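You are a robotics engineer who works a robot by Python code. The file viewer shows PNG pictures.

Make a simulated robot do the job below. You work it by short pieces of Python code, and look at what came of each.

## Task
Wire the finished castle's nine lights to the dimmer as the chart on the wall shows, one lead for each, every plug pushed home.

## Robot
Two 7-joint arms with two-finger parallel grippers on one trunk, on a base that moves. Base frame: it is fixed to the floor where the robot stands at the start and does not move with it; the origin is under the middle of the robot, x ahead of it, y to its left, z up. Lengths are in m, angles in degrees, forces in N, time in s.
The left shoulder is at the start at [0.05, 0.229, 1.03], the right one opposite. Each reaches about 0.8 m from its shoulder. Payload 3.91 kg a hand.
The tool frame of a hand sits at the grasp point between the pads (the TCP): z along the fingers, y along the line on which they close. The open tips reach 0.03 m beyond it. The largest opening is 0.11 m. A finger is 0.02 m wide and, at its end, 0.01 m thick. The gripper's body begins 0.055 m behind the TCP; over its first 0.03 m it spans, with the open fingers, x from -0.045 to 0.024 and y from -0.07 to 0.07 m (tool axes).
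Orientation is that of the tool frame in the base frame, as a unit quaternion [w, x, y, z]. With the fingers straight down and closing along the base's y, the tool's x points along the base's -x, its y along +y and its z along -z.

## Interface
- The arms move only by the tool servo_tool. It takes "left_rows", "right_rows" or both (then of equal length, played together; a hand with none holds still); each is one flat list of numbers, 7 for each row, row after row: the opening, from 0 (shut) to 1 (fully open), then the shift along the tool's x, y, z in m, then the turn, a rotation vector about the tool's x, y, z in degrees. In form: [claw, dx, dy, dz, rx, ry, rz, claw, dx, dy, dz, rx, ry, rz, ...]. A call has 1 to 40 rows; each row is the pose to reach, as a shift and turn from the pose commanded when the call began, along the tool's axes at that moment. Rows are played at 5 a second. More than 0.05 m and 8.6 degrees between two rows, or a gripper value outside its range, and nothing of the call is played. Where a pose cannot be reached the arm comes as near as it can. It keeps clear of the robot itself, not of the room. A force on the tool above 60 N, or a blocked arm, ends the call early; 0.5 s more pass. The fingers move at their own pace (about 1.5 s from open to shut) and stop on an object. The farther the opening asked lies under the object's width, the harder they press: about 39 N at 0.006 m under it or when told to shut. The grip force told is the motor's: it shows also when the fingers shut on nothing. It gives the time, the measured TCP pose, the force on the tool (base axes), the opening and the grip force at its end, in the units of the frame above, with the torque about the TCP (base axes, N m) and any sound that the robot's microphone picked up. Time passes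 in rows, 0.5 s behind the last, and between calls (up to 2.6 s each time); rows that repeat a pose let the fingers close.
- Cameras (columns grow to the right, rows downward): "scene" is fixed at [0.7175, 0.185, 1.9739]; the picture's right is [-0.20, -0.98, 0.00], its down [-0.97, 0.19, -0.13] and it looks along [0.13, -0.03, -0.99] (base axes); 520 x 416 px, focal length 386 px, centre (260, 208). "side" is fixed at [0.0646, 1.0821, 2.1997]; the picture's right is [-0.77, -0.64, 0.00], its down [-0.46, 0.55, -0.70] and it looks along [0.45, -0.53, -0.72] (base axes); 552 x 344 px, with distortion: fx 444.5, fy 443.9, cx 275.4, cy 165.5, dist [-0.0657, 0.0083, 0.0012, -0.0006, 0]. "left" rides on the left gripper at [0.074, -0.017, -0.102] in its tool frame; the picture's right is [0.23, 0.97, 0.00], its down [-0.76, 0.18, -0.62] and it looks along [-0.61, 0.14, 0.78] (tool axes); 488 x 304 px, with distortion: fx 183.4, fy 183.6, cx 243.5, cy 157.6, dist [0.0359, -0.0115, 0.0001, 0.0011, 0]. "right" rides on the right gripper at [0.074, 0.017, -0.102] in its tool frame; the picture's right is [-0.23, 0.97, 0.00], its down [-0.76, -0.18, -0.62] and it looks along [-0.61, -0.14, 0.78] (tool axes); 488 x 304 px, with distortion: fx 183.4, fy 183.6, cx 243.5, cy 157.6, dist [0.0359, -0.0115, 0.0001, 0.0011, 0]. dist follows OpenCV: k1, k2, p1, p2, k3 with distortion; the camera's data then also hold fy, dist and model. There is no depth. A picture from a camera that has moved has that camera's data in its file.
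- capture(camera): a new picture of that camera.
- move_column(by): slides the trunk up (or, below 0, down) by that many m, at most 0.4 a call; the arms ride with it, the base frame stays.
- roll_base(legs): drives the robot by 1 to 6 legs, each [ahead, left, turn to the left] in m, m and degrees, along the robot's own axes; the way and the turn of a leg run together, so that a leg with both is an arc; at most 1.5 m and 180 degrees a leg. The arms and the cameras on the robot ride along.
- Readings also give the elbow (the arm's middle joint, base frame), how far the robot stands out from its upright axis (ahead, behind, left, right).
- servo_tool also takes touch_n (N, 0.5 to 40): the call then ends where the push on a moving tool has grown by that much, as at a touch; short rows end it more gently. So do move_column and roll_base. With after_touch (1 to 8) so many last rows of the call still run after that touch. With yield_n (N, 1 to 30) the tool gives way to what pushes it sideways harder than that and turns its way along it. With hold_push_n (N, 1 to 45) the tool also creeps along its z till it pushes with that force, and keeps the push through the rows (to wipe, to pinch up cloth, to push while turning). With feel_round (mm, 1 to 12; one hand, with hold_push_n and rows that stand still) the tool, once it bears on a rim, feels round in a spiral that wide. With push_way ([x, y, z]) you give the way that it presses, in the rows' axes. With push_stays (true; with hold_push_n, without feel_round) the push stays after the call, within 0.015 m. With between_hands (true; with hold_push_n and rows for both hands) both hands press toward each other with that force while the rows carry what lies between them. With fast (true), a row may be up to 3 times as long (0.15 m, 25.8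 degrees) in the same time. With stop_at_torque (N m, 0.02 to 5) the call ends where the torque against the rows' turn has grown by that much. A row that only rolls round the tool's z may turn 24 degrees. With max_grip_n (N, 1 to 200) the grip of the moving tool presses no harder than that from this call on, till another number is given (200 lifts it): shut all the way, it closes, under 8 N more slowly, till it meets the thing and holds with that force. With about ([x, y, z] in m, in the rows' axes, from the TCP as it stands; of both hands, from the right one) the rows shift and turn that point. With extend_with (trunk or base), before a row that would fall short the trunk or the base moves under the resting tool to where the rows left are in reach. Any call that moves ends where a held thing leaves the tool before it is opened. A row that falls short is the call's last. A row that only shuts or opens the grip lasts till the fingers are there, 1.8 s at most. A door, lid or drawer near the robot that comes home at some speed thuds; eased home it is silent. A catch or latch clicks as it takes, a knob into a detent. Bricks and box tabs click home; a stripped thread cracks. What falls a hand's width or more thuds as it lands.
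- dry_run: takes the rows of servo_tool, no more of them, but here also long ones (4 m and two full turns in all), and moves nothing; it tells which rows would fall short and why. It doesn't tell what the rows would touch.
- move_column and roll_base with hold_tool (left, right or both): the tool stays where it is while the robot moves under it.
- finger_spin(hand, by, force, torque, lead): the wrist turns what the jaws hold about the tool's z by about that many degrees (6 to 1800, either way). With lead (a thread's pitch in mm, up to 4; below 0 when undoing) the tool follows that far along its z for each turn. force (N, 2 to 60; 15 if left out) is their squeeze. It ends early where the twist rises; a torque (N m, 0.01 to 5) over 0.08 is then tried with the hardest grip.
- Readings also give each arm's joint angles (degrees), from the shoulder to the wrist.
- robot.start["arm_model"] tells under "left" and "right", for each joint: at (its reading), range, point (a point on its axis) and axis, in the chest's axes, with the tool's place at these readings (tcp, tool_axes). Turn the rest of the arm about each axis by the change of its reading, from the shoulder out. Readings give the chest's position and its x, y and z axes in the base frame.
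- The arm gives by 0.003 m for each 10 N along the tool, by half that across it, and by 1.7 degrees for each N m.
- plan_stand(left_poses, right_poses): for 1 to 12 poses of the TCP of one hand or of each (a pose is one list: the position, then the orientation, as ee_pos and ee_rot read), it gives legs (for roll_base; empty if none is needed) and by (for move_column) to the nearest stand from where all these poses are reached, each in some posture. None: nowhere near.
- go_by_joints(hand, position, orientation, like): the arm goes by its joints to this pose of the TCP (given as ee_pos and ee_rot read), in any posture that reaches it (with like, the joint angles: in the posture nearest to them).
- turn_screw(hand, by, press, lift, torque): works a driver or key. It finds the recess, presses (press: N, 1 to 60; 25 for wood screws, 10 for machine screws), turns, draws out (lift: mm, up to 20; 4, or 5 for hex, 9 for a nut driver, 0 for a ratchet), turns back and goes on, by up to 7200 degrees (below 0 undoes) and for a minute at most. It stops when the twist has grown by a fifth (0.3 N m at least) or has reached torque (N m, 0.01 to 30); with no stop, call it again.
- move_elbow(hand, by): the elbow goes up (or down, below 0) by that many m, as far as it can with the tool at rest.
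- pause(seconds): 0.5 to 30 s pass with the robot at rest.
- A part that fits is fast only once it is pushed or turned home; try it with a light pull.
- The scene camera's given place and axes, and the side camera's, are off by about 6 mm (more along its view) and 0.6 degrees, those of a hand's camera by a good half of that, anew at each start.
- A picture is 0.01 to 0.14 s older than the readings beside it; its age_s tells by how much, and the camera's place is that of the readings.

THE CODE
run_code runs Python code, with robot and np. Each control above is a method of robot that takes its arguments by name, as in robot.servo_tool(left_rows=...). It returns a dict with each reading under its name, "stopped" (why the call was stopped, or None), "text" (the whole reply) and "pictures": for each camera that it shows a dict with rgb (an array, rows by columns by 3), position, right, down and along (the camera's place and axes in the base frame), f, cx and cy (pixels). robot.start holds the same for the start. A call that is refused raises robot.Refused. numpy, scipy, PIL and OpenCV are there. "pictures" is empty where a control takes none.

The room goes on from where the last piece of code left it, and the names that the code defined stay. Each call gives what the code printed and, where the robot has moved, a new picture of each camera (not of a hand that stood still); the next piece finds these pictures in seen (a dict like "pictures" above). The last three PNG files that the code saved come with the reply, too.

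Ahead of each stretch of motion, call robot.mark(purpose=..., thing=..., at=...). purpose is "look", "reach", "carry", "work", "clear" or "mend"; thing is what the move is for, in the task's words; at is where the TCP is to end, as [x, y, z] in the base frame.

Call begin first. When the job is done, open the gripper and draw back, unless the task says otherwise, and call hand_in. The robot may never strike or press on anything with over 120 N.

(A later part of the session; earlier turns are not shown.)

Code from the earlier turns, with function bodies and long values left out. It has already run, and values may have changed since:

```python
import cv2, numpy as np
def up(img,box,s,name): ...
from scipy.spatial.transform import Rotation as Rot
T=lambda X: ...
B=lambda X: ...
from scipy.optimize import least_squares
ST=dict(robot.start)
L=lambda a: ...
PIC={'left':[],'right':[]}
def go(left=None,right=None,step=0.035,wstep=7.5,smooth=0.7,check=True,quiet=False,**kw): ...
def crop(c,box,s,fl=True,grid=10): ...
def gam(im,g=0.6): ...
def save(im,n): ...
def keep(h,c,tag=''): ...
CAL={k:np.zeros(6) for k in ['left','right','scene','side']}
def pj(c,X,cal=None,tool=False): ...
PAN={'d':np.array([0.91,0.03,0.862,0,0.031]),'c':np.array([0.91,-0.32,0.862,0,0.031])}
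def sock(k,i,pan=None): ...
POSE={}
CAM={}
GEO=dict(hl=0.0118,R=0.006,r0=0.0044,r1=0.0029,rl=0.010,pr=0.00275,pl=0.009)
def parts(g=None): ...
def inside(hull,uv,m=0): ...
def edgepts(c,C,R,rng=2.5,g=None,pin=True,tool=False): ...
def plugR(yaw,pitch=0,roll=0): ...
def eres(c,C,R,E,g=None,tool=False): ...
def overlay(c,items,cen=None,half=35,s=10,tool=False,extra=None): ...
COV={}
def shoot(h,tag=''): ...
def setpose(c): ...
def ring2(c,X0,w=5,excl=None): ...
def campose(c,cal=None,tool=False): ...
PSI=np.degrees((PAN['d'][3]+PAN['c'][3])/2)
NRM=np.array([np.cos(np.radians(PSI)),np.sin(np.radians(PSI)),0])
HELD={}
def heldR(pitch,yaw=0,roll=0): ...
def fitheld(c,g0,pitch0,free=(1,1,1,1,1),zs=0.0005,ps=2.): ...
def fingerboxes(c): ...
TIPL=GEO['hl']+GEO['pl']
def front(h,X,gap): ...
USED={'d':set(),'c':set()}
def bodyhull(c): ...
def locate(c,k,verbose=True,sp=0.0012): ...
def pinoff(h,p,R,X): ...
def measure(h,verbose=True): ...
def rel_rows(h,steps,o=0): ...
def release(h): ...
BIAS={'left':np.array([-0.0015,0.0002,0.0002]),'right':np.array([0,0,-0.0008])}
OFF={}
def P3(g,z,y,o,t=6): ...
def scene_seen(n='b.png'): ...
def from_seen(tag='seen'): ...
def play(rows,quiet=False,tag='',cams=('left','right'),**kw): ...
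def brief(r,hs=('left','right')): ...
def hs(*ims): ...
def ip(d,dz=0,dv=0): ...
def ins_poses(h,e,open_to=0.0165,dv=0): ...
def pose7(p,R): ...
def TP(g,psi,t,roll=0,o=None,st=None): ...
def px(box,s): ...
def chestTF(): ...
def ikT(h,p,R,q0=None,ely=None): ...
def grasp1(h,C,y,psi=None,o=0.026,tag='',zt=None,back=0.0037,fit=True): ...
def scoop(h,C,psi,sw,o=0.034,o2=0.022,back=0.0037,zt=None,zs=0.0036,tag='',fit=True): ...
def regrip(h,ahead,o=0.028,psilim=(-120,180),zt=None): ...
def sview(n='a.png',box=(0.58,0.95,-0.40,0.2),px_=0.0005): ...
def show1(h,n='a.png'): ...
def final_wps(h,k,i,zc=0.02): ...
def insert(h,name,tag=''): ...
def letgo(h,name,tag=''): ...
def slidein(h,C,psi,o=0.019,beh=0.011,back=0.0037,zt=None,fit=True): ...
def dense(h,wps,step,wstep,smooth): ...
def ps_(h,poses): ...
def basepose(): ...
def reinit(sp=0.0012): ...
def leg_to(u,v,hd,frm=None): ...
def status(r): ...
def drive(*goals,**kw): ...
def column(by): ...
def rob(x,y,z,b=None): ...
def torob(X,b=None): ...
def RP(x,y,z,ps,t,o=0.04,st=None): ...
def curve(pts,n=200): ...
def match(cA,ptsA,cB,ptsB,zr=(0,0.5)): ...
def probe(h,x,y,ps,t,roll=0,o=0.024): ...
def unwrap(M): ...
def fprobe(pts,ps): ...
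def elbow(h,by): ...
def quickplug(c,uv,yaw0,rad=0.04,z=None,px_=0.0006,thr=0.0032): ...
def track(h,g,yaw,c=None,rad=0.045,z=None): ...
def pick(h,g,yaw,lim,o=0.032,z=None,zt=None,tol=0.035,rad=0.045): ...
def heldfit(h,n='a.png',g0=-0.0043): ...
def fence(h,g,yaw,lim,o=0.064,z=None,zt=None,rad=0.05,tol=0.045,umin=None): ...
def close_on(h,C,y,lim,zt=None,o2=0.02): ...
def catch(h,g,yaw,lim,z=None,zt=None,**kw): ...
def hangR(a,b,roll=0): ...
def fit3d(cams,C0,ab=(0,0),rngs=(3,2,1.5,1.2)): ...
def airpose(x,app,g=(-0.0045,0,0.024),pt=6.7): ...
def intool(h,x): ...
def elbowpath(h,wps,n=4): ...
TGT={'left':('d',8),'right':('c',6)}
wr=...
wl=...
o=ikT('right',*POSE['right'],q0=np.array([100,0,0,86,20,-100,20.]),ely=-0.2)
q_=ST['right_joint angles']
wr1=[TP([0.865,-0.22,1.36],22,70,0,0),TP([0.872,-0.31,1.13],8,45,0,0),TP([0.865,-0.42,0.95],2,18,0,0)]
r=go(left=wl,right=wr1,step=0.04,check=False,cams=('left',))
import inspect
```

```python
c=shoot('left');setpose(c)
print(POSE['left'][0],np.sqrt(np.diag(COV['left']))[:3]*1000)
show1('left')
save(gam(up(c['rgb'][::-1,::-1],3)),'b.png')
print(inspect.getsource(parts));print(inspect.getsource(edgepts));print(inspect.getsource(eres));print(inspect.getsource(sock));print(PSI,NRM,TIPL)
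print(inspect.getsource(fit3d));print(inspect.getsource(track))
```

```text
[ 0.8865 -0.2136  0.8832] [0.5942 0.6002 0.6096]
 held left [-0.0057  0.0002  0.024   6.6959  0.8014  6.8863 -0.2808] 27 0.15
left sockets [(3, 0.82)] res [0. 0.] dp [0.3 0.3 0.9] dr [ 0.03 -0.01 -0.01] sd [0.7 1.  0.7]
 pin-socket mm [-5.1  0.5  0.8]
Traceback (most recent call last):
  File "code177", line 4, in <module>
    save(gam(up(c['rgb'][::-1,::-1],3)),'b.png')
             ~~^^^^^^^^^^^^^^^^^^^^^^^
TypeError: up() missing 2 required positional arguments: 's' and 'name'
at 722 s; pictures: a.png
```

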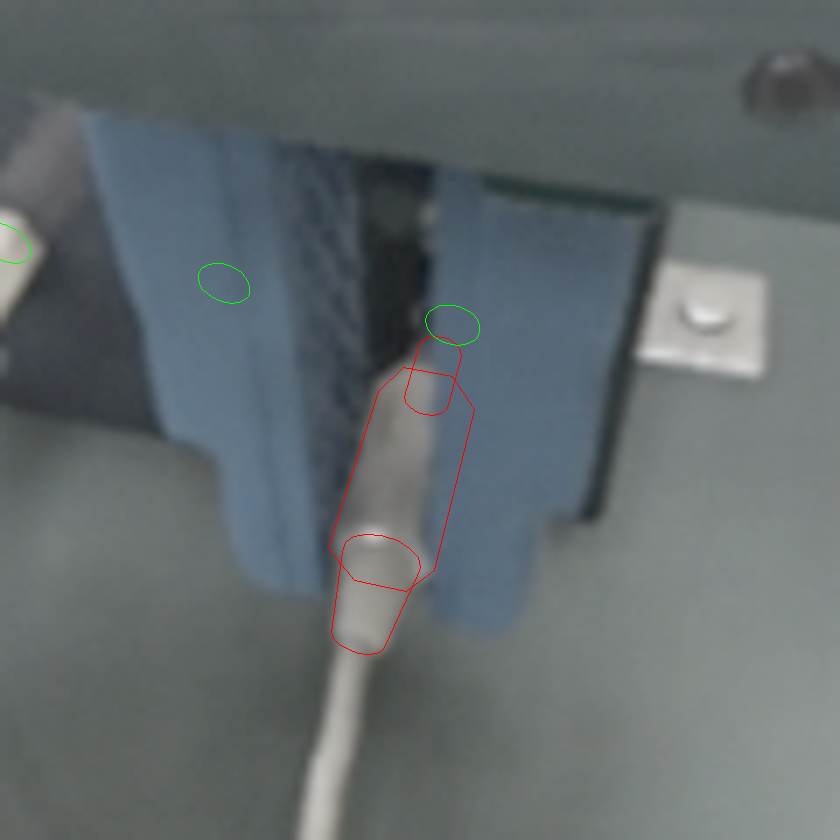

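```python
save(gam(cv2.resize(c['rgb'][::-1,::-1],None,fx=3,fy=3,interpolation=cv2.INTER_CUBIC)),'b.png')
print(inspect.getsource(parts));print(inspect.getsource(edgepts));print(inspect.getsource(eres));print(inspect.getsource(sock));print(PSI,NRM,TIPL)
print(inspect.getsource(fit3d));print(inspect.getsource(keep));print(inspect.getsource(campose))
print(type(PIC),len(PIC))
ks=list(PIC.keys()) if isinstance(PIC,dict) else range(len(PIC))
for k in ks:
    q=PIC[k]
    if q.get('h')=='left' and q['p'][0]>0.84 and q['p'][2]<0.92: print(k,q.get('tag'),np.round(q['p'],3),len(q.get('sobs',[])))
```

```text
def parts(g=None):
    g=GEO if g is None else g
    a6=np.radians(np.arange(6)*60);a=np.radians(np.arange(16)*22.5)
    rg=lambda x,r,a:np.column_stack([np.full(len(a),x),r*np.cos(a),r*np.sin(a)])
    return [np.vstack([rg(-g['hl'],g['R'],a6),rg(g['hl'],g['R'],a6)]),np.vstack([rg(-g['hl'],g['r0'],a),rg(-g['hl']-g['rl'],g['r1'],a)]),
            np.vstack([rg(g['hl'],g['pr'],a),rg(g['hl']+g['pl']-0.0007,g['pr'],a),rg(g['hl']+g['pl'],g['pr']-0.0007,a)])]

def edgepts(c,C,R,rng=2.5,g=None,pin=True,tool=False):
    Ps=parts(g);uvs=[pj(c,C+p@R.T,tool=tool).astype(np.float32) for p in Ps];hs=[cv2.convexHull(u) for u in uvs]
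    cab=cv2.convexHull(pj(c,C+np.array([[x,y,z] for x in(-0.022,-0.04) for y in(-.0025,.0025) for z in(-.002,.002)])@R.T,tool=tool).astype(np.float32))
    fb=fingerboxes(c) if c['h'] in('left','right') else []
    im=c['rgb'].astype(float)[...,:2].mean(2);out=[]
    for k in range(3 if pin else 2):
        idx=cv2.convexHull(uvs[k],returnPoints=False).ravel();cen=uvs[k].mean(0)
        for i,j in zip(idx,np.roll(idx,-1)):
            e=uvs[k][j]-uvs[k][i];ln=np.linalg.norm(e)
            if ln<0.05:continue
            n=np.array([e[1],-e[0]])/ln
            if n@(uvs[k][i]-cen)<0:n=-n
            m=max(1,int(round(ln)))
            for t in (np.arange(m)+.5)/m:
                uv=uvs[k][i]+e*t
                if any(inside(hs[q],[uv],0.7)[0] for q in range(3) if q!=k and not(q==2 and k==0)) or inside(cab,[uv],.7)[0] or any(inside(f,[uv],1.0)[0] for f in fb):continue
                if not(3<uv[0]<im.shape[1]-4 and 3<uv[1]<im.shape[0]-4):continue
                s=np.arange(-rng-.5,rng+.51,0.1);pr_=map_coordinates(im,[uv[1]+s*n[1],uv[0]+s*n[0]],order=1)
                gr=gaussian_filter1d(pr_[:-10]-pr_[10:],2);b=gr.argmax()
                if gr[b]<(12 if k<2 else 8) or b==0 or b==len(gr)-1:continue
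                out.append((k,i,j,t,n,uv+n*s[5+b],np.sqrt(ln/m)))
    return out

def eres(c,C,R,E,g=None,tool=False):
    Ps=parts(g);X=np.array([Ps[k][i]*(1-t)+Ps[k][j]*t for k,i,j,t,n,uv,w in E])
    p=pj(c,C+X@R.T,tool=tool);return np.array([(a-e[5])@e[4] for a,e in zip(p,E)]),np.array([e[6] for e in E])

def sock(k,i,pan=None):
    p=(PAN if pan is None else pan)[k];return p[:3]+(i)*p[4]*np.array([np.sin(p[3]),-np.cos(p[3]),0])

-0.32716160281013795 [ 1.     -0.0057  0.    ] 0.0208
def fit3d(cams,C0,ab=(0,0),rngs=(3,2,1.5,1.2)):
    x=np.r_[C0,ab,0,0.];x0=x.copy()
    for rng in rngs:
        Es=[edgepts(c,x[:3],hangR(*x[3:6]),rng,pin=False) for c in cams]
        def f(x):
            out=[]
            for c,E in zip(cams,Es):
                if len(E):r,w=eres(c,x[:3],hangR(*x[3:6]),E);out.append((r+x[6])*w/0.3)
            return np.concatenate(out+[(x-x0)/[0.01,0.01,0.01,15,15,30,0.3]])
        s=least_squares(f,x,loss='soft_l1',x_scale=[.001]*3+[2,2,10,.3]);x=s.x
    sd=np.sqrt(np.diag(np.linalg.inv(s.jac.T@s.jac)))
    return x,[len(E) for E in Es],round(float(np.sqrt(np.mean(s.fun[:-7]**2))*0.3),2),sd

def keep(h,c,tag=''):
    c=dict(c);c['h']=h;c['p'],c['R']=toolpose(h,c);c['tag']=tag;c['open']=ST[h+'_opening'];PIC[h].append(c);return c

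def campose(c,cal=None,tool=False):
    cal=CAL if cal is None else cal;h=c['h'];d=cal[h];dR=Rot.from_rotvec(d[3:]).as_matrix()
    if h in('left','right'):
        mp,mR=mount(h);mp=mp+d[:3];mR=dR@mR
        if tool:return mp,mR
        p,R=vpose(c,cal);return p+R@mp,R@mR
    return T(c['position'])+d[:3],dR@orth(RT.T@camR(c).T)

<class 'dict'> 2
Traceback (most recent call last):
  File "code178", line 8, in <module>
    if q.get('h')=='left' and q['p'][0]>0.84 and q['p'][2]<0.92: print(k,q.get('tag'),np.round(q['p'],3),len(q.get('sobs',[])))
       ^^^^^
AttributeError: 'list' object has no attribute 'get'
at 722 s; pictures: b.png
```

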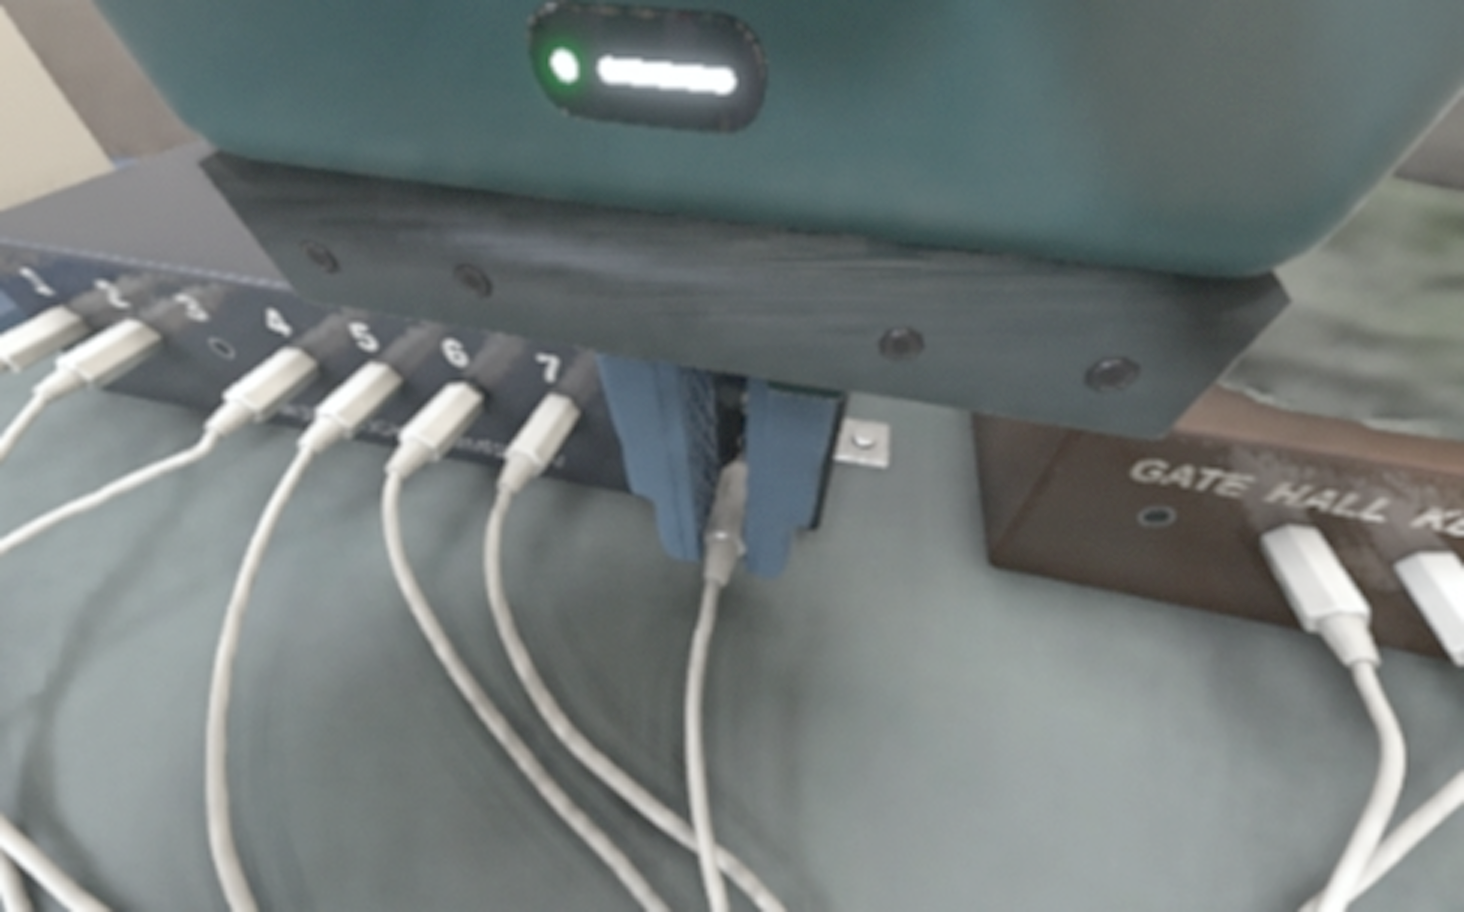

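```python
print(GEO,PAN)
for k,q in enumerate(PIC['left']):
    if q['p'][0]>0.84 and q['p'][2]<0.92: print(k,q.get('tag'),np.round(q['p'],3),len(q.get('sobs',[])))
def locate2(c,verbose=True,sp=0.002,plugs=True,near=0.13,used=None):
    """tool pose against free sockets of both panels and the seated plugs"""
    used=USED if used is None else used
    c.pop('id',None);ex=fingerboxes(c)+[bodyhull(c)];obs=[]
    for k in 'dc':
        for i in range(9):
            if i in used[k] or np.linalg.norm(sock(k,i)-c['p'])>0.2:continue
            uv,s=ring2(c,sock(k,i),3,ex)
            if s>0.62:obs.append((k,i,uv,s))
    PL=[(k,i) for k in 'dc' for i in sorted(used[k]) if plugs and abs(sock(k,i)[1]-c['p'][1])<near]
    x=np.zeros(8+len(PL));x[6]=0.0003
    def pl(x,j): 
        k,i=PL[j];return sock(k,i)-NRM*(GEO['hl']+x[6]),plugR(np.radians(PSI),0,x[8+j])
    sg=np.r_[[sp]*3,[0.003]*3,0.0004,0.3,[0.3]*len(PL)];x0=x.copy()
    def setc(x): c['id']='tmp';CAL['tmp']=x[:6]
    for rng in(2.5,1.8,1.2,1.0):
        setc(x);Es=[edgepts(c,*pl(x,j),rng,pin=False) for j in range(len(PL))]
        Es=[[e for e in E if not any(inside(hh,[e[5]],2)[0] for hh in ex)] for E in Es]
        def f(x):
            setc(x);r=[(pj(c,sock(k,i))[0]-uv)/0.2 for k,i,uv,s in obs]
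            for j,E in enumerate(Es):
                if len(E)>10:
                    a,w=eres(c,*pl(x,j),E);r.append((a+x[7])*w/0.9)
            return np.concatenate(r+[(x-x0)/sg])
        s=least_squares(f,x,loss='soft_l1',f_scale=1.0,x_scale=sg);x=s.x
    sd=np.sqrt(np.diag(np.linalg.inv(s.jac.T@s.jac)));c.pop('id');CAL.pop('tmp');e=x[:6]
    c['sobs']=obs;c['pl']=[pl(x,j) for j in range(len(PL))]
    if verbose:print(c['h'],'sockets',[(k,i+1,round(q,2)) for k,i,uv,q in obs],'res',np.round(s.fun[:2*len(obs)]*0.2,1),'plugs',[(k+str(i+1),len(E)) for (k,i),E in zip(PL,Es)],'dp',np.round(e[:3]*1000,1),'dr',np.round(np.degrees(e[3:]),2),'gap',round(x[6]*1000,2),'blur',round(x[7],2),'sd',np.round(sd[:3]*1000,1))
    return c['p']+e[:3],Rot.from_rotvec(e[3:]).as_matrix()@c['R'],len(obs)+len(PL)
for pl_ in (False,True):
    p,R,n=locate2(c,plugs=pl_);print(np.round(pinoff('left',p,R,sock('d',8))[0]*1000,1))
c2=dict(c,p=p,R=R)
save(gam(overlay(c2,c['pl'],cen=pj(c2,sock('d',5))[0],half=80,s=6)),'a.png')
```

```text
{'hl': 0.0118, 'R': 0.006, 'r0': 0.0044, 'r1': 0.0029, 'rl': 0.01, 'pr': 0.00275, 'pl': 0.009} {'d': array([ 0.9218,  0.0352,  0.8601, -0.0054,  0.0311]), 'c': array([ 0.92  , -0.3246,  0.8607, -0.006 ,  0.0311])}
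3 hover1 [0.878 0.088 0.878] 0
4 down1 [0.878 0.088 0.854] 0
5 down1b [0.877 0.088 0.852] 0
6 shut1 [0.877 0.088 0.852] 0
7 front1 [0.889 0.004 0.884] 5
8 in1 [0.894 0.004 0.884] 5
9 in1b [0.898 0.004 0.884] 5
10 in1c [0.901 0.004 0.885] 5
11 in1d [0.907 0.004 0.885] 2
12 rel1 [0.903 0.004 0.885] 5
13 in1r [0.903 0.004 0.885] 0
14 rel1r [0.903 0.004 0.885] 0
17 front2 [ 0.886 -0.089  0.884] 6
18  [ 0.9   -0.088  0.885] 6
19  [ 0.9   -0.089  0.884] 0
20  [ 0.9   -0.089  0.884] 0
21  [ 0.9   -0.089  0.884] 0
22 still [ 0.9   -0.089  0.884] 0
23 pinchhover [ 0.862 -0.033  0.898] 0
24 pinchdown [ 0.855 -0.04   0.851] 0
25 pinch [ 0.855 -0.04   0.851] 0
26 pull [ 0.857 -0.08   0.856] 0
27 still [ 0.857 -0.08   0.856] 0
28 slide [ 0.875 -0.049  0.852] 0
29 seen [ 0.875 -0.049  0.852] 0
30 regrip [ 0.887 -0.043  0.851] 0
31 seen [ 0.887 -0.043  0.851] 0
32 seen [0.885 0.036 0.884] 3
52  [ 0.885 -0.058  0.885] 3
53  [ 0.899 -0.058  0.885] 3
54 seen [ 0.899 -0.058  0.884] 0
63  [ 0.887 -0.12   0.885] 3
64  [ 0.901 -0.119  0.885] 3
86  [ 0.887 -0.214  0.883] 1
87  [ 0.887 -0.214  0.883] 1
left sockets [('d', 3, 0.82), ('c', 1, 0.93)] res [ 0.  0.  0. -0.] plugs [] dp [0.3 0.3 0.9] dr [ 0.05 -0.   -0.03] gap 0.3 blur 0.0 sd [0.2 0.5 0.3]
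[-5.2  0.5  0.7]
left sockets [('d', 3, 0.82), ('c', 1, 0.93)] res [0.1 0.5 0.  0.1] plugs [('d5', 47), ('d6', 38), ('d7', 76)] dp [ 0.5 -0.6  0.2] dr [ 0.22 -0.08  0.25] gap -0.1 blur -0.03 sd [0.2 0.2 0.1]
[-4.9 -0.2  0.1]
at 722 s; pictures: a.png
```

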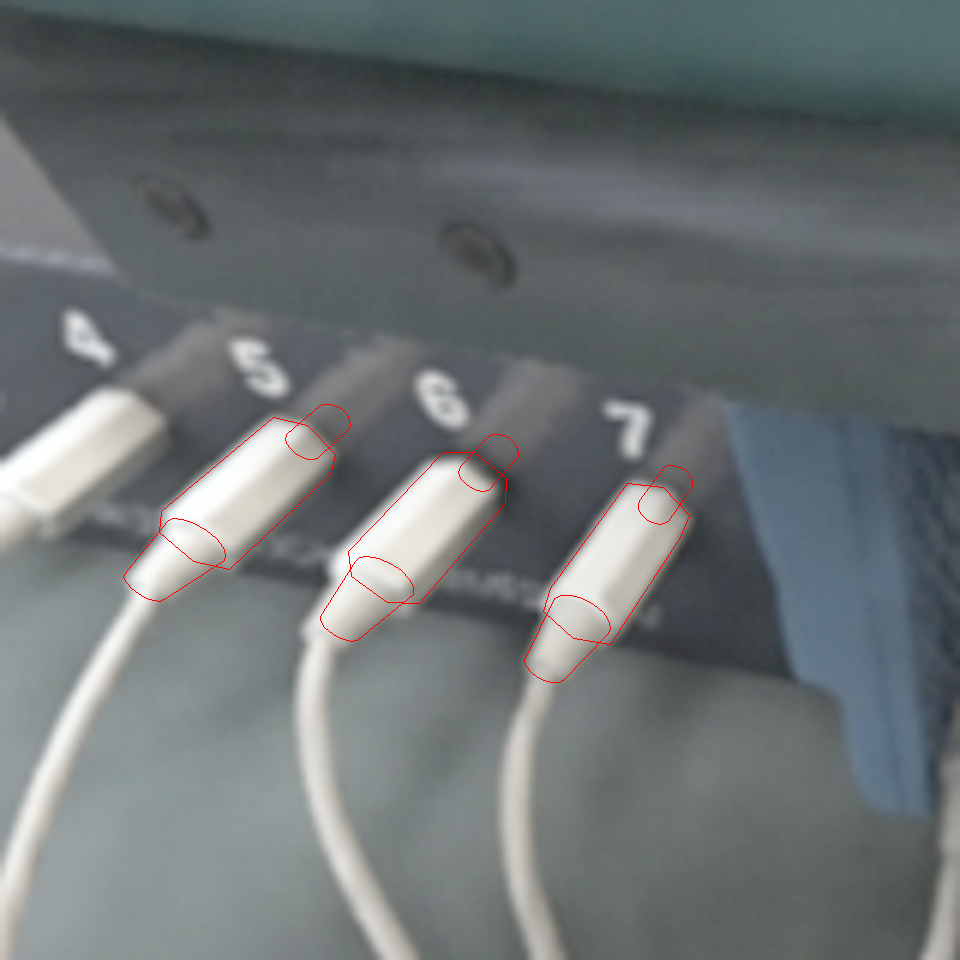

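```python
def plugdepth(c2,k,i,verbose=True):
    ex=fingerboxes(c2)+[bodyhull(c2)];best=None
    for g0 in(0,0.0015,0.003):
      for r0 in(0,0.35,-0.35):
        x=np.array([g0,r0,0,0,0.]);x0=x.copy();sg=np.array([0.003,0.5,0.02,0.02,0.15])
        def pl(x):
            R=plugR(np.radians(PSI)+x[2],x[3],x[1]);return sock(k,i)-R[:,0]*(GEO['hl']+x[0]),R
        for rng in(2,1.5,1.0):
            E=[e for e in edgepts(c2,*pl(x),rng,pin=False) if not any(inside(hh,[e[5]],2)[0] for hh in ex)]
            if len(E)<10:break
            def f(x):
                a,w=eres(c2,*pl(x),E);return np.r_[(a+x[4])*w/0.3,(x-x0)/sg]
            s=least_squares(f,x,loss='soft_l1',x_scale=sg);x=s.x
        else:
            sc=np.sum(np.exp(-s.fun[:-5]**2/2))
            if best is None or sc>best[0]:best=(sc,x,len(E),pl(x))
    if best and verbose:print(k,i+1,'gap mm %.1f'%(best[1][0]*1000),'roll %.0f yaw %.1f pitch %.1f'%tuple(np.degrees(best[1][1:4])),'blur %.2f'%best[1][4],'score %.0f/%d'%(best[0],best[2]))
    return best
p,R,n=locate2(c,plugs=False);c2=dict(c,p=p,R=R)
its=[plugdepth(c2,'d',i) for i in(1,3,4,5,6)];it2=[plugdepth(c2,'c',1)]
save(gam(overlay(c2,[b[3] for b in its if b],cen=pj(c2,sock('d',4))[0]+[0,-10],half=80,s=6)),'a.png')
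save(crop(c,(280,100,440,220),7,False)[::-1,::-1],'b.png')
```

```text
left sockets [('d', 3, 0.82), ('c', 1, 0.93)] res [ 0.  0.  0. -0.] plugs [] dp [0.3 0.3 0.9] dr [ 0.05 -0.   -0.03] gap 0.3 blur 0.0 sd [0.2 0.5 0.3]
d 2 gap mm 0.2 roll -4 yaw 3.2 pitch -0.2 blur 0.20 score 60/72
d 4 gap mm 0.1 roll -5 yaw 1.6 pitch 0.4 blur 0.20 score 51/67
d 5 gap mm -0.1 roll -7 yaw 0.4 pitch 1.5 blur 0.11 score 32/54
d 6 gap mm 3.1 roll -10 yaw -0.8 pitch 4.3 blur 0.18 score 37/63
d 7 gap mm -0.1 roll -6 yaw -1.3 pitch 2.6 blur -0.11 score 41/69
c 2 gap mm -0.3 roll 6 yaw -0.7 pitch 2.0 blur -0.06 score 77/104
at 722 s; pictures: a.png, b.png
```

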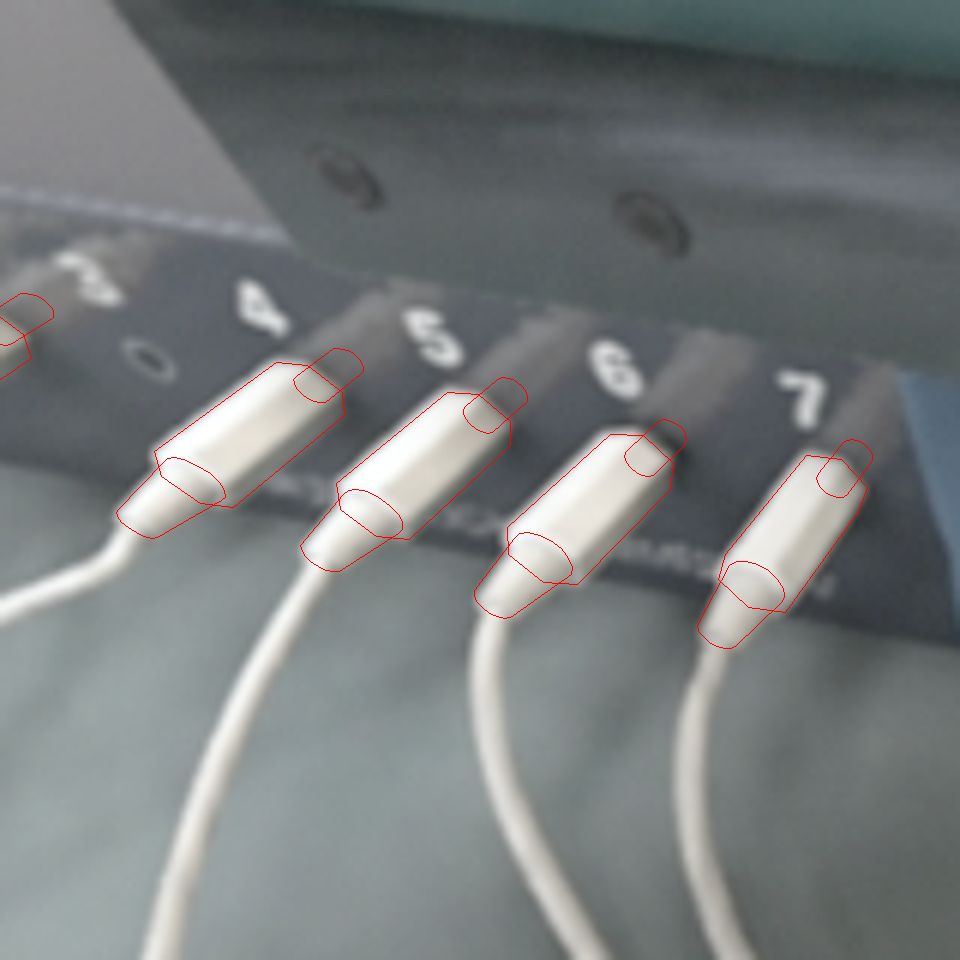

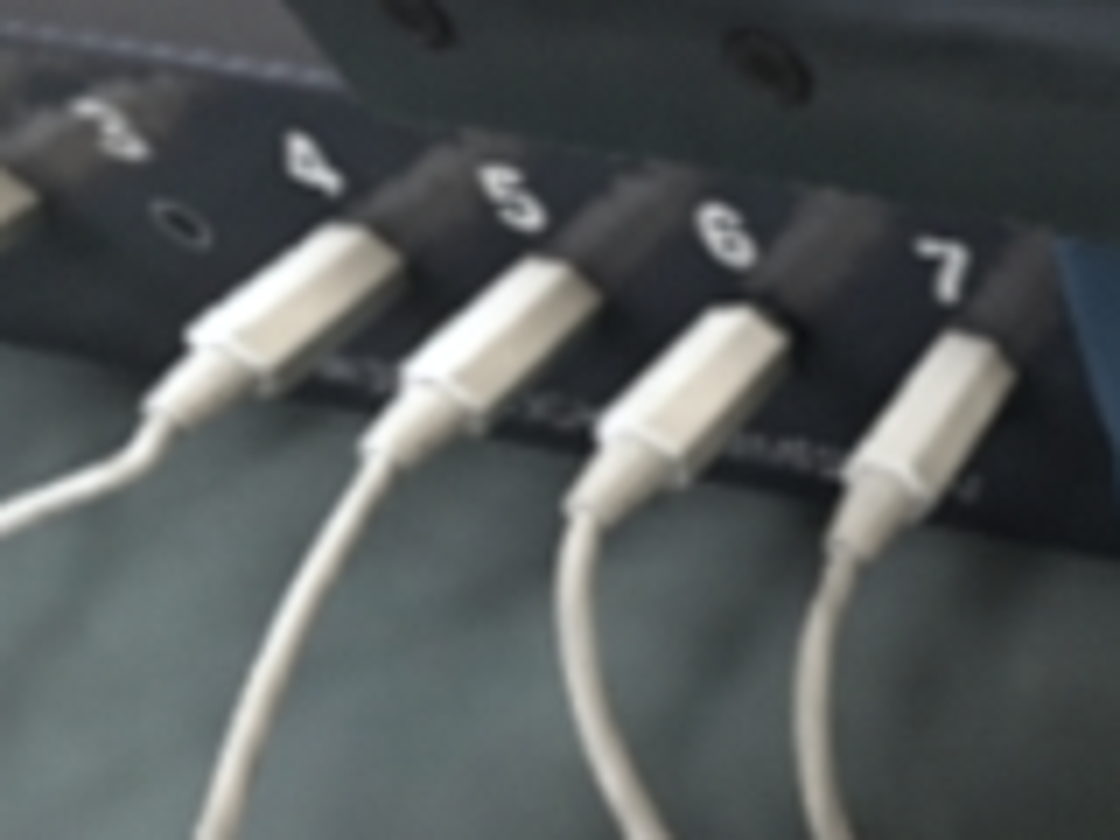

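```python
for h in('left','right'):
  for k,q in enumerate(PIC[h]):
    if k>=(60 if h=='left' else 30) and q['p'][0]>0.74 and 0.84<q['p'][2]<1.0: print(h,k,q.get('tag'),np.round(q['p'],3),len(q.get('sobs',[])),q['open'])
cr=shoot('right');setpose(cr)
save(gam(cv2.resize(cr['rgb'][::-1,::-1],None,fx=3,fy=3,interpolation=cv2.INTER_CUBIC)),'b.png')
```

```text
left 63  [ 0.887 -0.12   0.885] 3 0.0107
left 64  [ 0.901 -0.119  0.885] 3 0.0107
left 78 seen [ 0.759 -0.056  0.94 ] 0 0.0393
left 79  [ 0.759 -0.056  0.94 ] 0 0.0393
left 80  [ 0.759 -0.056  0.94 ] 0 0.0393
left 81  [ 0.759 -0.056  0.94 ] 0 0.0393
left 82  [ 0.759 -0.056  0.94 ] 0 0.0393
left 83  [ 0.795 -0.145  0.937] 0 0.037
left 84  [ 0.805 -0.162  0.936] 0 0.0279
left 85  [ 0.804 -0.16   0.938] 0 0.0104
left 86  [ 0.887 -0.214  0.883] 1 0.0104
left 87  [ 0.887 -0.214  0.883] 2 0.0104
right 30 seen [ 0.899 -0.387  0.885] 0 0.0104
right 42  [ 0.886 -0.151  0.883] 4 0.0102
right 43  [ 0.899 -0.151  0.887] 4 0.0102
right 46  [ 0.782 -0.038  0.874] 0 0.0217
right 47  [ 0.782 -0.038  0.874] 0 0.0217
right 48  [ 0.78  -0.036  0.851] 0 0.0105
right 49 seen [ 0.78  -0.036  0.851] 0 0.0105
right 50 seen [ 0.885 -0.573  0.884] 3 0.0105
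right 51  [ 0.9   -0.572  0.887] 2 0.0104
right 57  [ 0.886 -0.418  0.886] 3 0.0106
right 58  [ 0.901 -0.418  0.886] 3 0.0105
right 59 seen [ 0.901 -0.418  0.886] 0 0.0187
right 78 seen [ 0.768 -0.495  0.939] 0 0.0359
right 90  [ 0.886 -0.355  0.884] 3 0.0104
right 91  [ 0.901 -0.356  0.885] 3 0.0105
at 725 s; pictures: b.png
```

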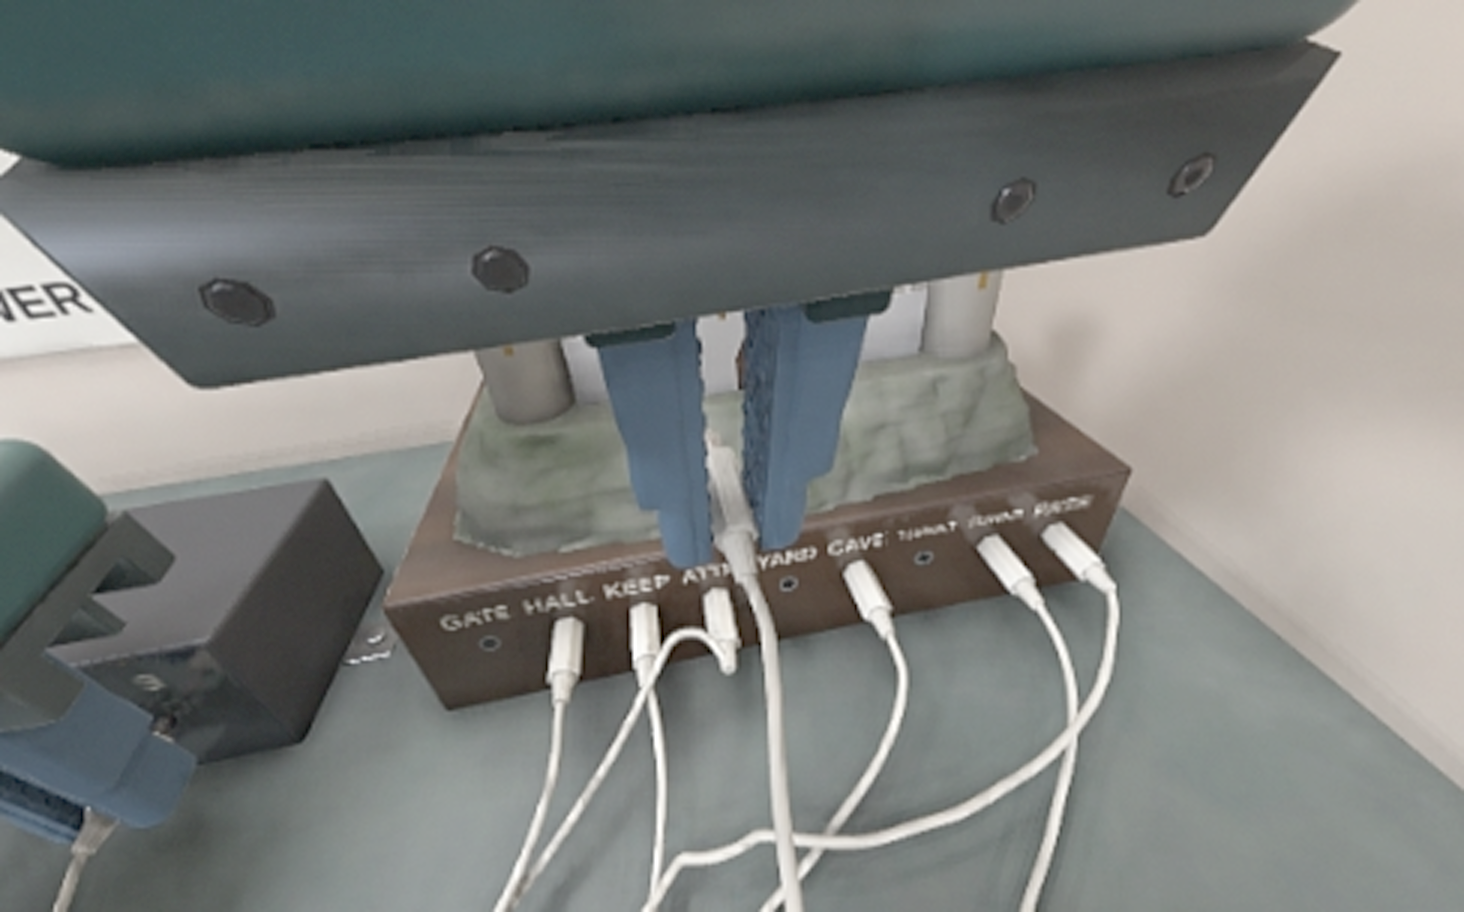

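```python
p,R,n=locate2(cr,plugs=False);c3=dict(cr,p=p,R=R)
its=[plugdepth(c3,'c',i) for i in sorted(USED['c'])]
save(gam(overlay(c3,[b[3] for b in its if b],cen=pj(c3,sock('c',4))[0],half=115,s=5)),'a.png')
print('earlier left views')
for k in(78,83,85):
    q=PIC['left'][k];p,R,n=locate2(q,plugs=False,used={'d':{0,1,3,4,5,6},'c':USED['c']});q2=dict(q,p=p,R=R)
    for i in(0,1,3,4,5,6):plugdepth(q2,'d',i)
q=PIC['left'][64];p,R,n=locate2(q,plugs=False);x,m,e=fitheld(q,np.array([-0.0049,0,0.024]),6.7,zs=0.0002);print(x);print('at insertion',np.round((p+R@x[:3]+R@heldR(6.7)[:,0]*TIPL-sock('d',5))*1000,1))
```

```text
right sockets [('c', 1, 0.92), ('c', 5, 0.89), ('c', 7, 0.83)] res [-0.   0.   0.1 -0.  -0.1 -0. ] plugs [] dp [0.6 0.4 0.2] dr [ 0.02 -0.01 -0.05] gap 0.3 blur 0.0 sd [0.5 0.5 0.4]
c 2 gap mm -0.8 roll 7 yaw -1.3 pitch -0.6 blur -0.24 score 49/60
c 3 gap mm 0.2 roll -23 yaw 0.2 pitch -0.1 blur 0.11 score 42/53
c 4 gap mm -0.6 roll 16 yaw -2.3 pitch 0.3 blur -0.19 score 34/49
c 6 gap mm -0.4 roll 45 yaw -1.1 pitch 0.4 blur -0.12 score 43/52
c 8 gap mm -0.5 roll 4 yaw -0.5 pitch 0.1 blur -0.18 score 52/56
c 9 gap mm -0.7 roll 2 yaw -0.1 pitch 0.6 blur -0.21 score 53/60
earlier left views
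left sockets [('d', 3, 0.93)] res [-0. -0.] plugs [] dp [ 0.4 -0.2  0.5] dr [-0.   -0.01 -0.01] gap 0.3 blur 0.0 sd [1.6 0.7 1.4]
d 1 gap mm 0.3 roll -20 yaw 0.1 pitch -0.2 blur 0.12 score 43/50
d 2 gap mm 0.3 roll -0 yaw -0.2 pitch 0.5 blur 0.20 score 67/78
d 4 gap mm -0.1 roll -11 yaw -0.4 pitch -0.6 blur 0.10 score 56/63
d 5 gap mm -0.3 roll 4 yaw 0.4 pitch 0.5 blur 0.06 score 47/54
d 6 gap mm 2.3 roll 25 yaw 3.9 pitch 0.4 blur -0.03 score 44/52
d 7 gap mm -0.8 roll 9 yaw -0.0 pitch -0.0 blur 0.11 score 36/43
left sockets [('d', 8, 0.83), ('d', 9, 0.71)] res [-0. -0.  0.  0.] plugs [] dp [ 0.4 -0.5  0.9] dr [-0.   -0.02 -0.02] gap 0.3 blur 0.0 sd [1.2 1.1 1.2]
d 4 gap mm 0.1 roll -8 yaw 0.8 pitch -0.1 blur 0.05 score 47/59
d 7 gap mm -0.1 roll -49 yaw 1.4 pitch 0.6 blur 0.02 score 45/64
left sockets [('d', 8, 0.85), ('d', 9, 0.78)] res [-0.1 -0.1  0.1  0. ] plugs [] dp [ 0.3 -0.3  1.6] dr [ 0.   -0.02 -0.03] gap 0.3 blur 0.0 sd [1.2 1.1 1.3]
d 4 gap mm 0.7 roll -4 yaw 0.9 pitch 1.3 blur 0.29 score 60/66
d 7 gap mm 0.2 roll 9 yaw 0.8 pitch 0.3 blur 0.26 score 28/31
left sockets [('d', 3, 0.82), ('d', 8, 0.93), ('d', 9, 0.94)] res [ 0.   0.1 -0.1 -0.1  0.   0.1] plugs [] dp [ 0.8 -1.4  1.5] dr [ 0.09 -0.01 -0.06] gap 0.3 blur 0.0 sd [0.2 0.3 0.2]
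[-0.0033 -0.      0.024   6.7463  0.1434 33.7819 -0.4935]
at insertion [ 7.7 -0.   2.4]
at 725 s; pictures: a.png
```

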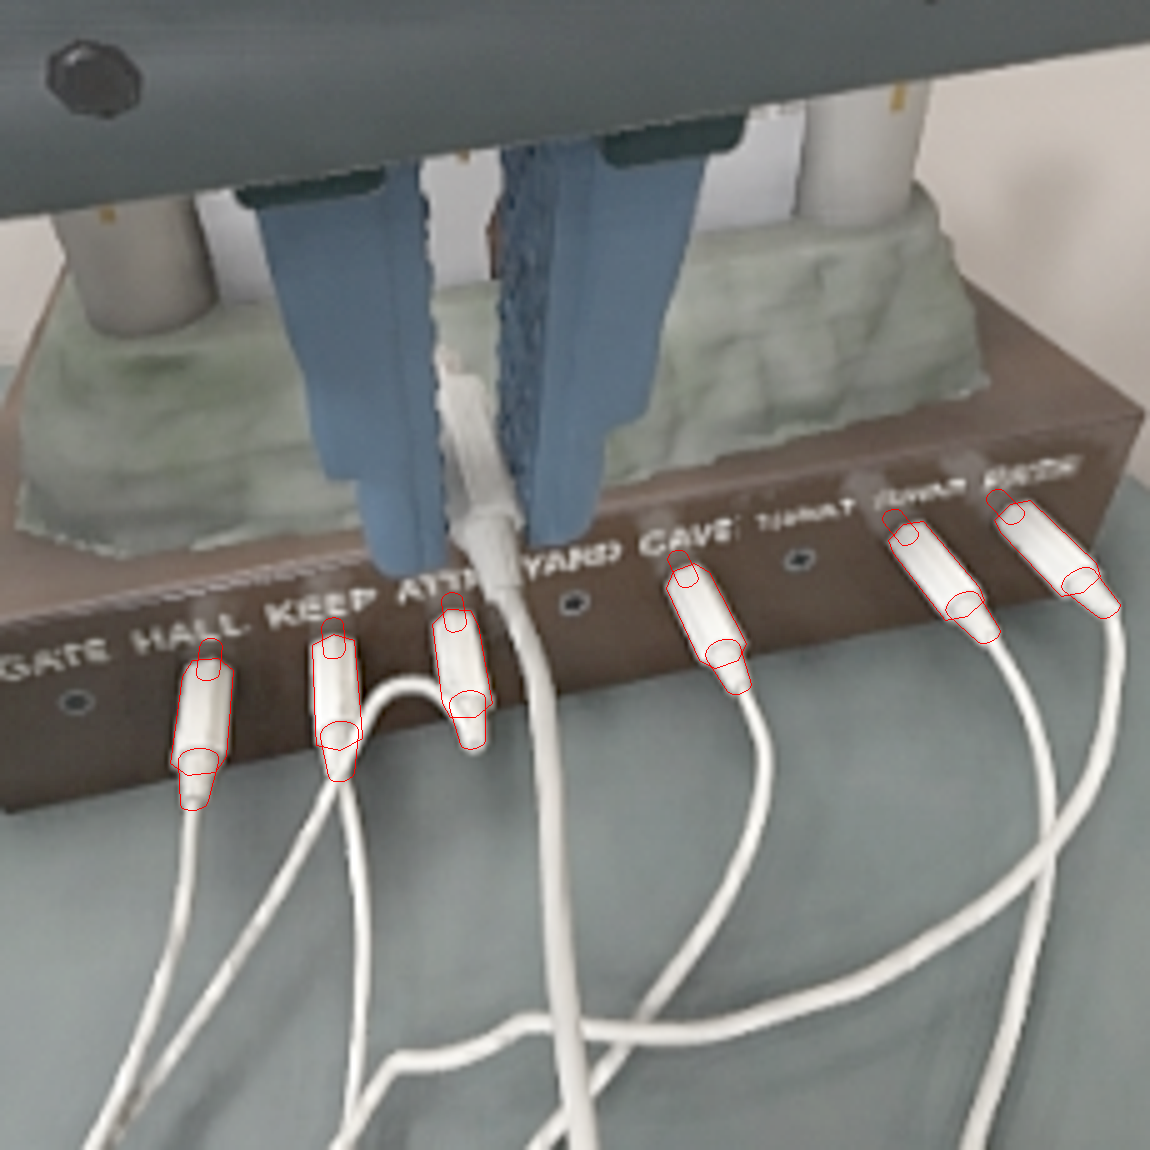

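```python
def letgo(h,name,tag='',keep_n=4.5):
    F=-T(ST[h+'_ft_force'])[0];b=float(np.clip((F-keep_n)*0.00038,0,0.006))
    M=rel_rows(h,[[-b*0.55,0,0],[-b,0,0],[-b,0,0]]);M[2,0]=0.018/0.11
    if b<0.002:M=M[1:]
    robot.mark(purpose="clear",thing="plug in "+name,at=L(B(POSE[h][0]-NRM*b)))
    return play({h:M},tag=tag,cams=())
HELD['left']=(np.array([-0.0052,0,0.024]),6.7)
OFF['left']=np.array([-0.0048,0.0002,0.0004])
ok,r=insert('left','dimmer channel 9');print(ok,r['stopped'],r.get('heard'))
c=CAM['left'];p,R,n=locate2(c,plugs=False);x,m,e=fitheld(c,*HELD['left'],zs=0.0002);print(x,np.round((p+R@x[:3]+R@heldR(6.7)[:,0]*TIPL-sock('d',8))*1000,1))
```

```text
t=727.9 stopped=None
 left tips=[ 0.9103 -0.2139  0.8534] rd-est=[-6.8  1.   0.4] F=[-14.8   4.6   0.7] open=0.0104 grip=39.4 elbow=[0.71 0.03 1.1 ] q=[ 75  -3 -87  54  71 -82  58]
 {'heard': 'snap', 'stops so far': '1, the hardest at 88 N'}
  depth/offset mm [9.2 1.3 0.4] n 1
True None snap
left sockets [('d', 3, 0.79), ('c', 1, 0.91)] res [-0.  0.  0. -0.] plugs [] dp [0.1 0.1 0.8] dr [ 0.06 -0.   -0.05] gap 0.3 blur 0.0 sd [0.2 0.5 0.3]
[-0.0056  0.0002  0.024   6.5351  0.7781  6.6213 -0.2927] [9.4 1.3 0.5]
at 729 s; pictures: scene, left, side
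```

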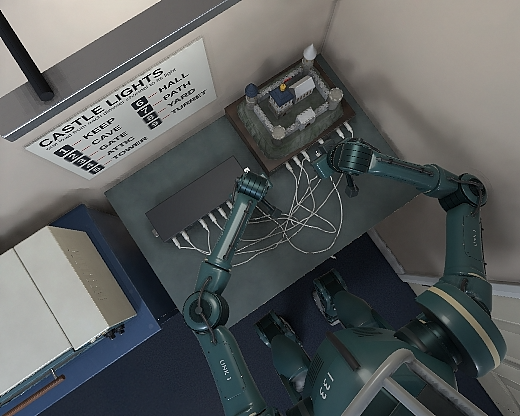

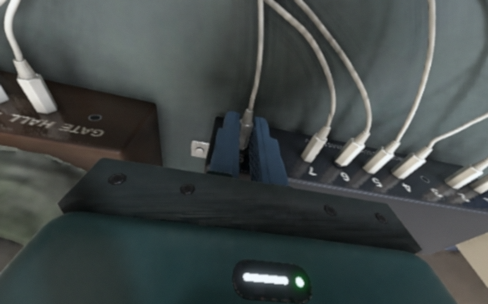

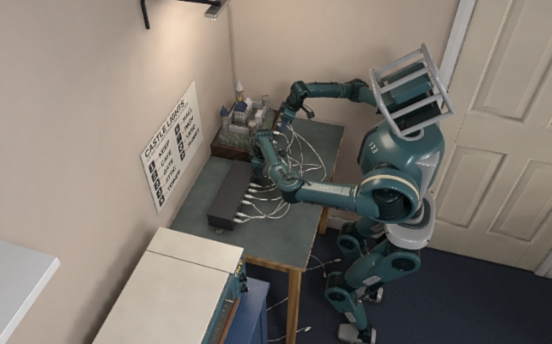

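```python
r=letgo('left','dimmer channel 9')
robot.mark(purpose="carry",thing="plug for TURRET",at=L(B(POSE['right'][0])))
r=elbow('right',-0.09)
elbowpath('right',[TP([0.858,-0.505,0.90],0,7,0,0,0.025)]+final_wps('right','c',6))
```

```text
t=731.1 stopped=None
 left tips=[ 0.9065 -0.2138  0.8534] rd-est=[0.6 0.3 0.1] F=[-0.5 -0.4  0.8] open=0.0188 grip=0.0 elbow=[0.71 0.03 1.1 ] q=[ 75  -3 -87  54  70 -81  58]
 {'stops so far': '1, the hardest at 88 N'}
t 732.7 stopped None base [ 0.356 -0.162 -0.553  1.179] out [0.586, 0.295, 0.295, 0.441] heard None [-0.399, 0.104]
   left [ 0.906 -0.214  0.853] elbow [0.71 0.03 1.11] q [ 77  -2 -89  55  73 -80  59] F [-1.2 -0.7  0.9] 0.0188
   right [ 0.866 -0.42   0.95 ] elbow [ 0.59 -0.54  0.98] q [  38   29  -19  107   37 -114   25] F [-0.2 -0.5 -1. ] 0.0106
[  37   33  -18  101   41 -113   22] 0.0 [ 0.58 -0.56  0.98] r 0.46
[  37   36  -17   94   43 -112   16] 0.0 [ 0.57 -0.57  0.99] r 0.46
[  36   36  -18   91   42 -109   15] 0.0 [ 0.57 -0.57  0.99] r 0.46
[  36   35  -19   88   41 -106   14] 0.0 [ 0.57 -0.57  0.98] r 0.46
[  37   35  -19   85   41 -105   13] 0.0 [ 0.57 -0.56  0.98] r 0.45
[  38   34  -20   83   40 -104   13] 0.0 [ 0.58 -0.56  0.98] r 0.46
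[  38   34  -20   83   40 -104   12] 0.0 [ 0.58 -0.56  0.98] r 0.46
[  39   34  -20   82   40 -103   12] 0.0 [ 0.58 -0.56  0.99] r 0.46
at 733 s; pictures: scene, left, side
```

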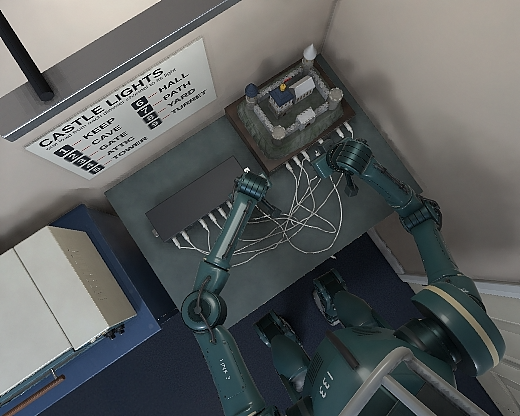

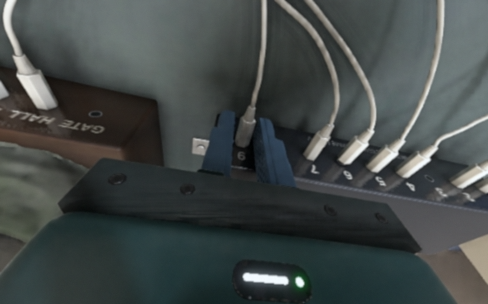

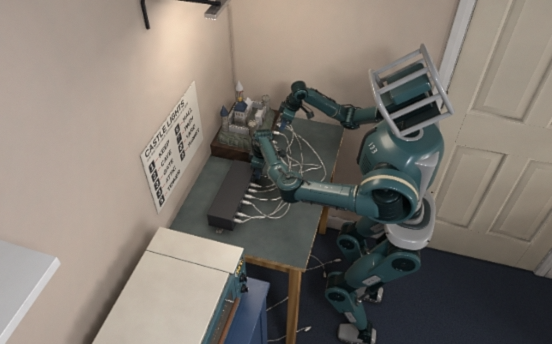

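```python
c=shoot('left');setpose(c);p,R,n=locate2(c,plugs=False);c2=dict(c,p=p,R=R);its=[plugdepth(c2,'d',i) for i in(4,5,6,8)]
p0,R0=POSE['left']
HELD['left']=(np.array([-0.0055,0,0.024]),6.7)
p6,R6=front('left',sock('d',5),-0.006);p6=p6+BIAS['left']
wl=[(p0+[-0.002,0,0.024],R0,None,0.014),(p6+[-0.002,0,0.025],R6,0.017,0.025),(p6+[0,0,0.016],R6,0.017,0.012)]
robot.mark(purpose="carry",thing="plug to castle socket TURRET",at=L(B(final_wps('right','c',6)[-1][0])))
r=go(left=wl,right=[TP([0.858,-0.505,0.90],0,7,0,0,0.025)]+final_wps('right','c',6))
show1('right')
c=CAM['left'];p,R,n=locate2(c,plugs=False);c2=dict(c,p=p,R=R);its=[plugdepth(c2,'d',i) for i in(4,5,6,8)]
print(np.round((p-p6)*1000,1))
save(gam(overlay(c2,[b[3] for b in its if b],cen=pj(c2,sock('d',5))[0],half=80,s=6)),'b.png')
```

```text
left sockets [('d', 3, 0.79), ('c', 1, 0.93)] res [ 0.  0. -0.  0.] plugs [] dp [0.6 0.3 1.1] dr [ 0.01 -0.   -0.  ] gap 0.3 blur 0.0 sd [0.2 0.5 0.3]
d 5 gap mm -0.1 roll -3 yaw 0.0 pitch 1.0 blur 0.19 score 31/55
d 6 gap mm 3.4 roll -12 yaw -0.5 pitch 5.1 blur 0.15 score 35/53
d 7 gap mm -0.3 roll 51 yaw -2.8 pitch 0.8 blur -0.22 score 40/66
d 9 gap mm -0.7 roll -17 yaw -2.5 pitch 0.2 blur -0.13 score 35/55
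t=740.3 stopped=None
 left tips=[ 0.9009 -0.1202  0.8693] rd-est=[-0.2 -0.1  1.1] F=[0.4 0.2 0.2] open=0.0174 grip=0.1 elbow=[0.71 0.13 1.11] q=[ 77  16 -87  74  73 -82  60]
 right tips=[ 0.8884 -0.5105  0.8538] rd-est=[-0.8  0.5 -1.1] F=[-0.  -0.5 -0.3] open=0.0106 grip=39.5 elbow=[ 0.58 -0.59  1.01] q=[ 43  40 -32  82  50 -98  18]
 {'stops so far': '1, the hardest at 88 N'}
 held right [-0.0054 -0.0003  0.0236  6.6403 -1.7348  7.5986 -0.3419] 27 0.25
right sockets [(5, 0.94)] res [0. 0.] dp [0.2 0.  0.3] dr [ 0. -0. -0.] sd [0.9 0.4 0.8]
 pin-socket mm [-5.4  0.4  0.3]
left sockets [('d', 3, 0.87), ('d', 8, 0.92)] res [ 0.  0. -0. -0.] plugs [] dp [ 0.3 -0.1  1.5] dr [ 0.03 -0.01 -0.04] gap 0.3 blur 0.0 sd [0.3 0.3 0.3]
d 5 gap mm 0.5 roll -48 yaw -0.2 pitch 0.2 blur -0.11 score 27/34
d 6 gap mm 2.6 roll -9 yaw -0.1 pitch -0.2 blur 0.03 score 54/70
d 7 gap mm -0.1 roll 4 yaw -0.3 pitch 0.7 blur 0.03 score 47/62
d 9 gap mm -0.3 roll 11 yaw 0.3 pitch 0.9 blur -0.02 score 66/91
[ 0.2 -0.1 17.7]
at 742 s; pictures: scene, right, left, side, a.png, b.png
```

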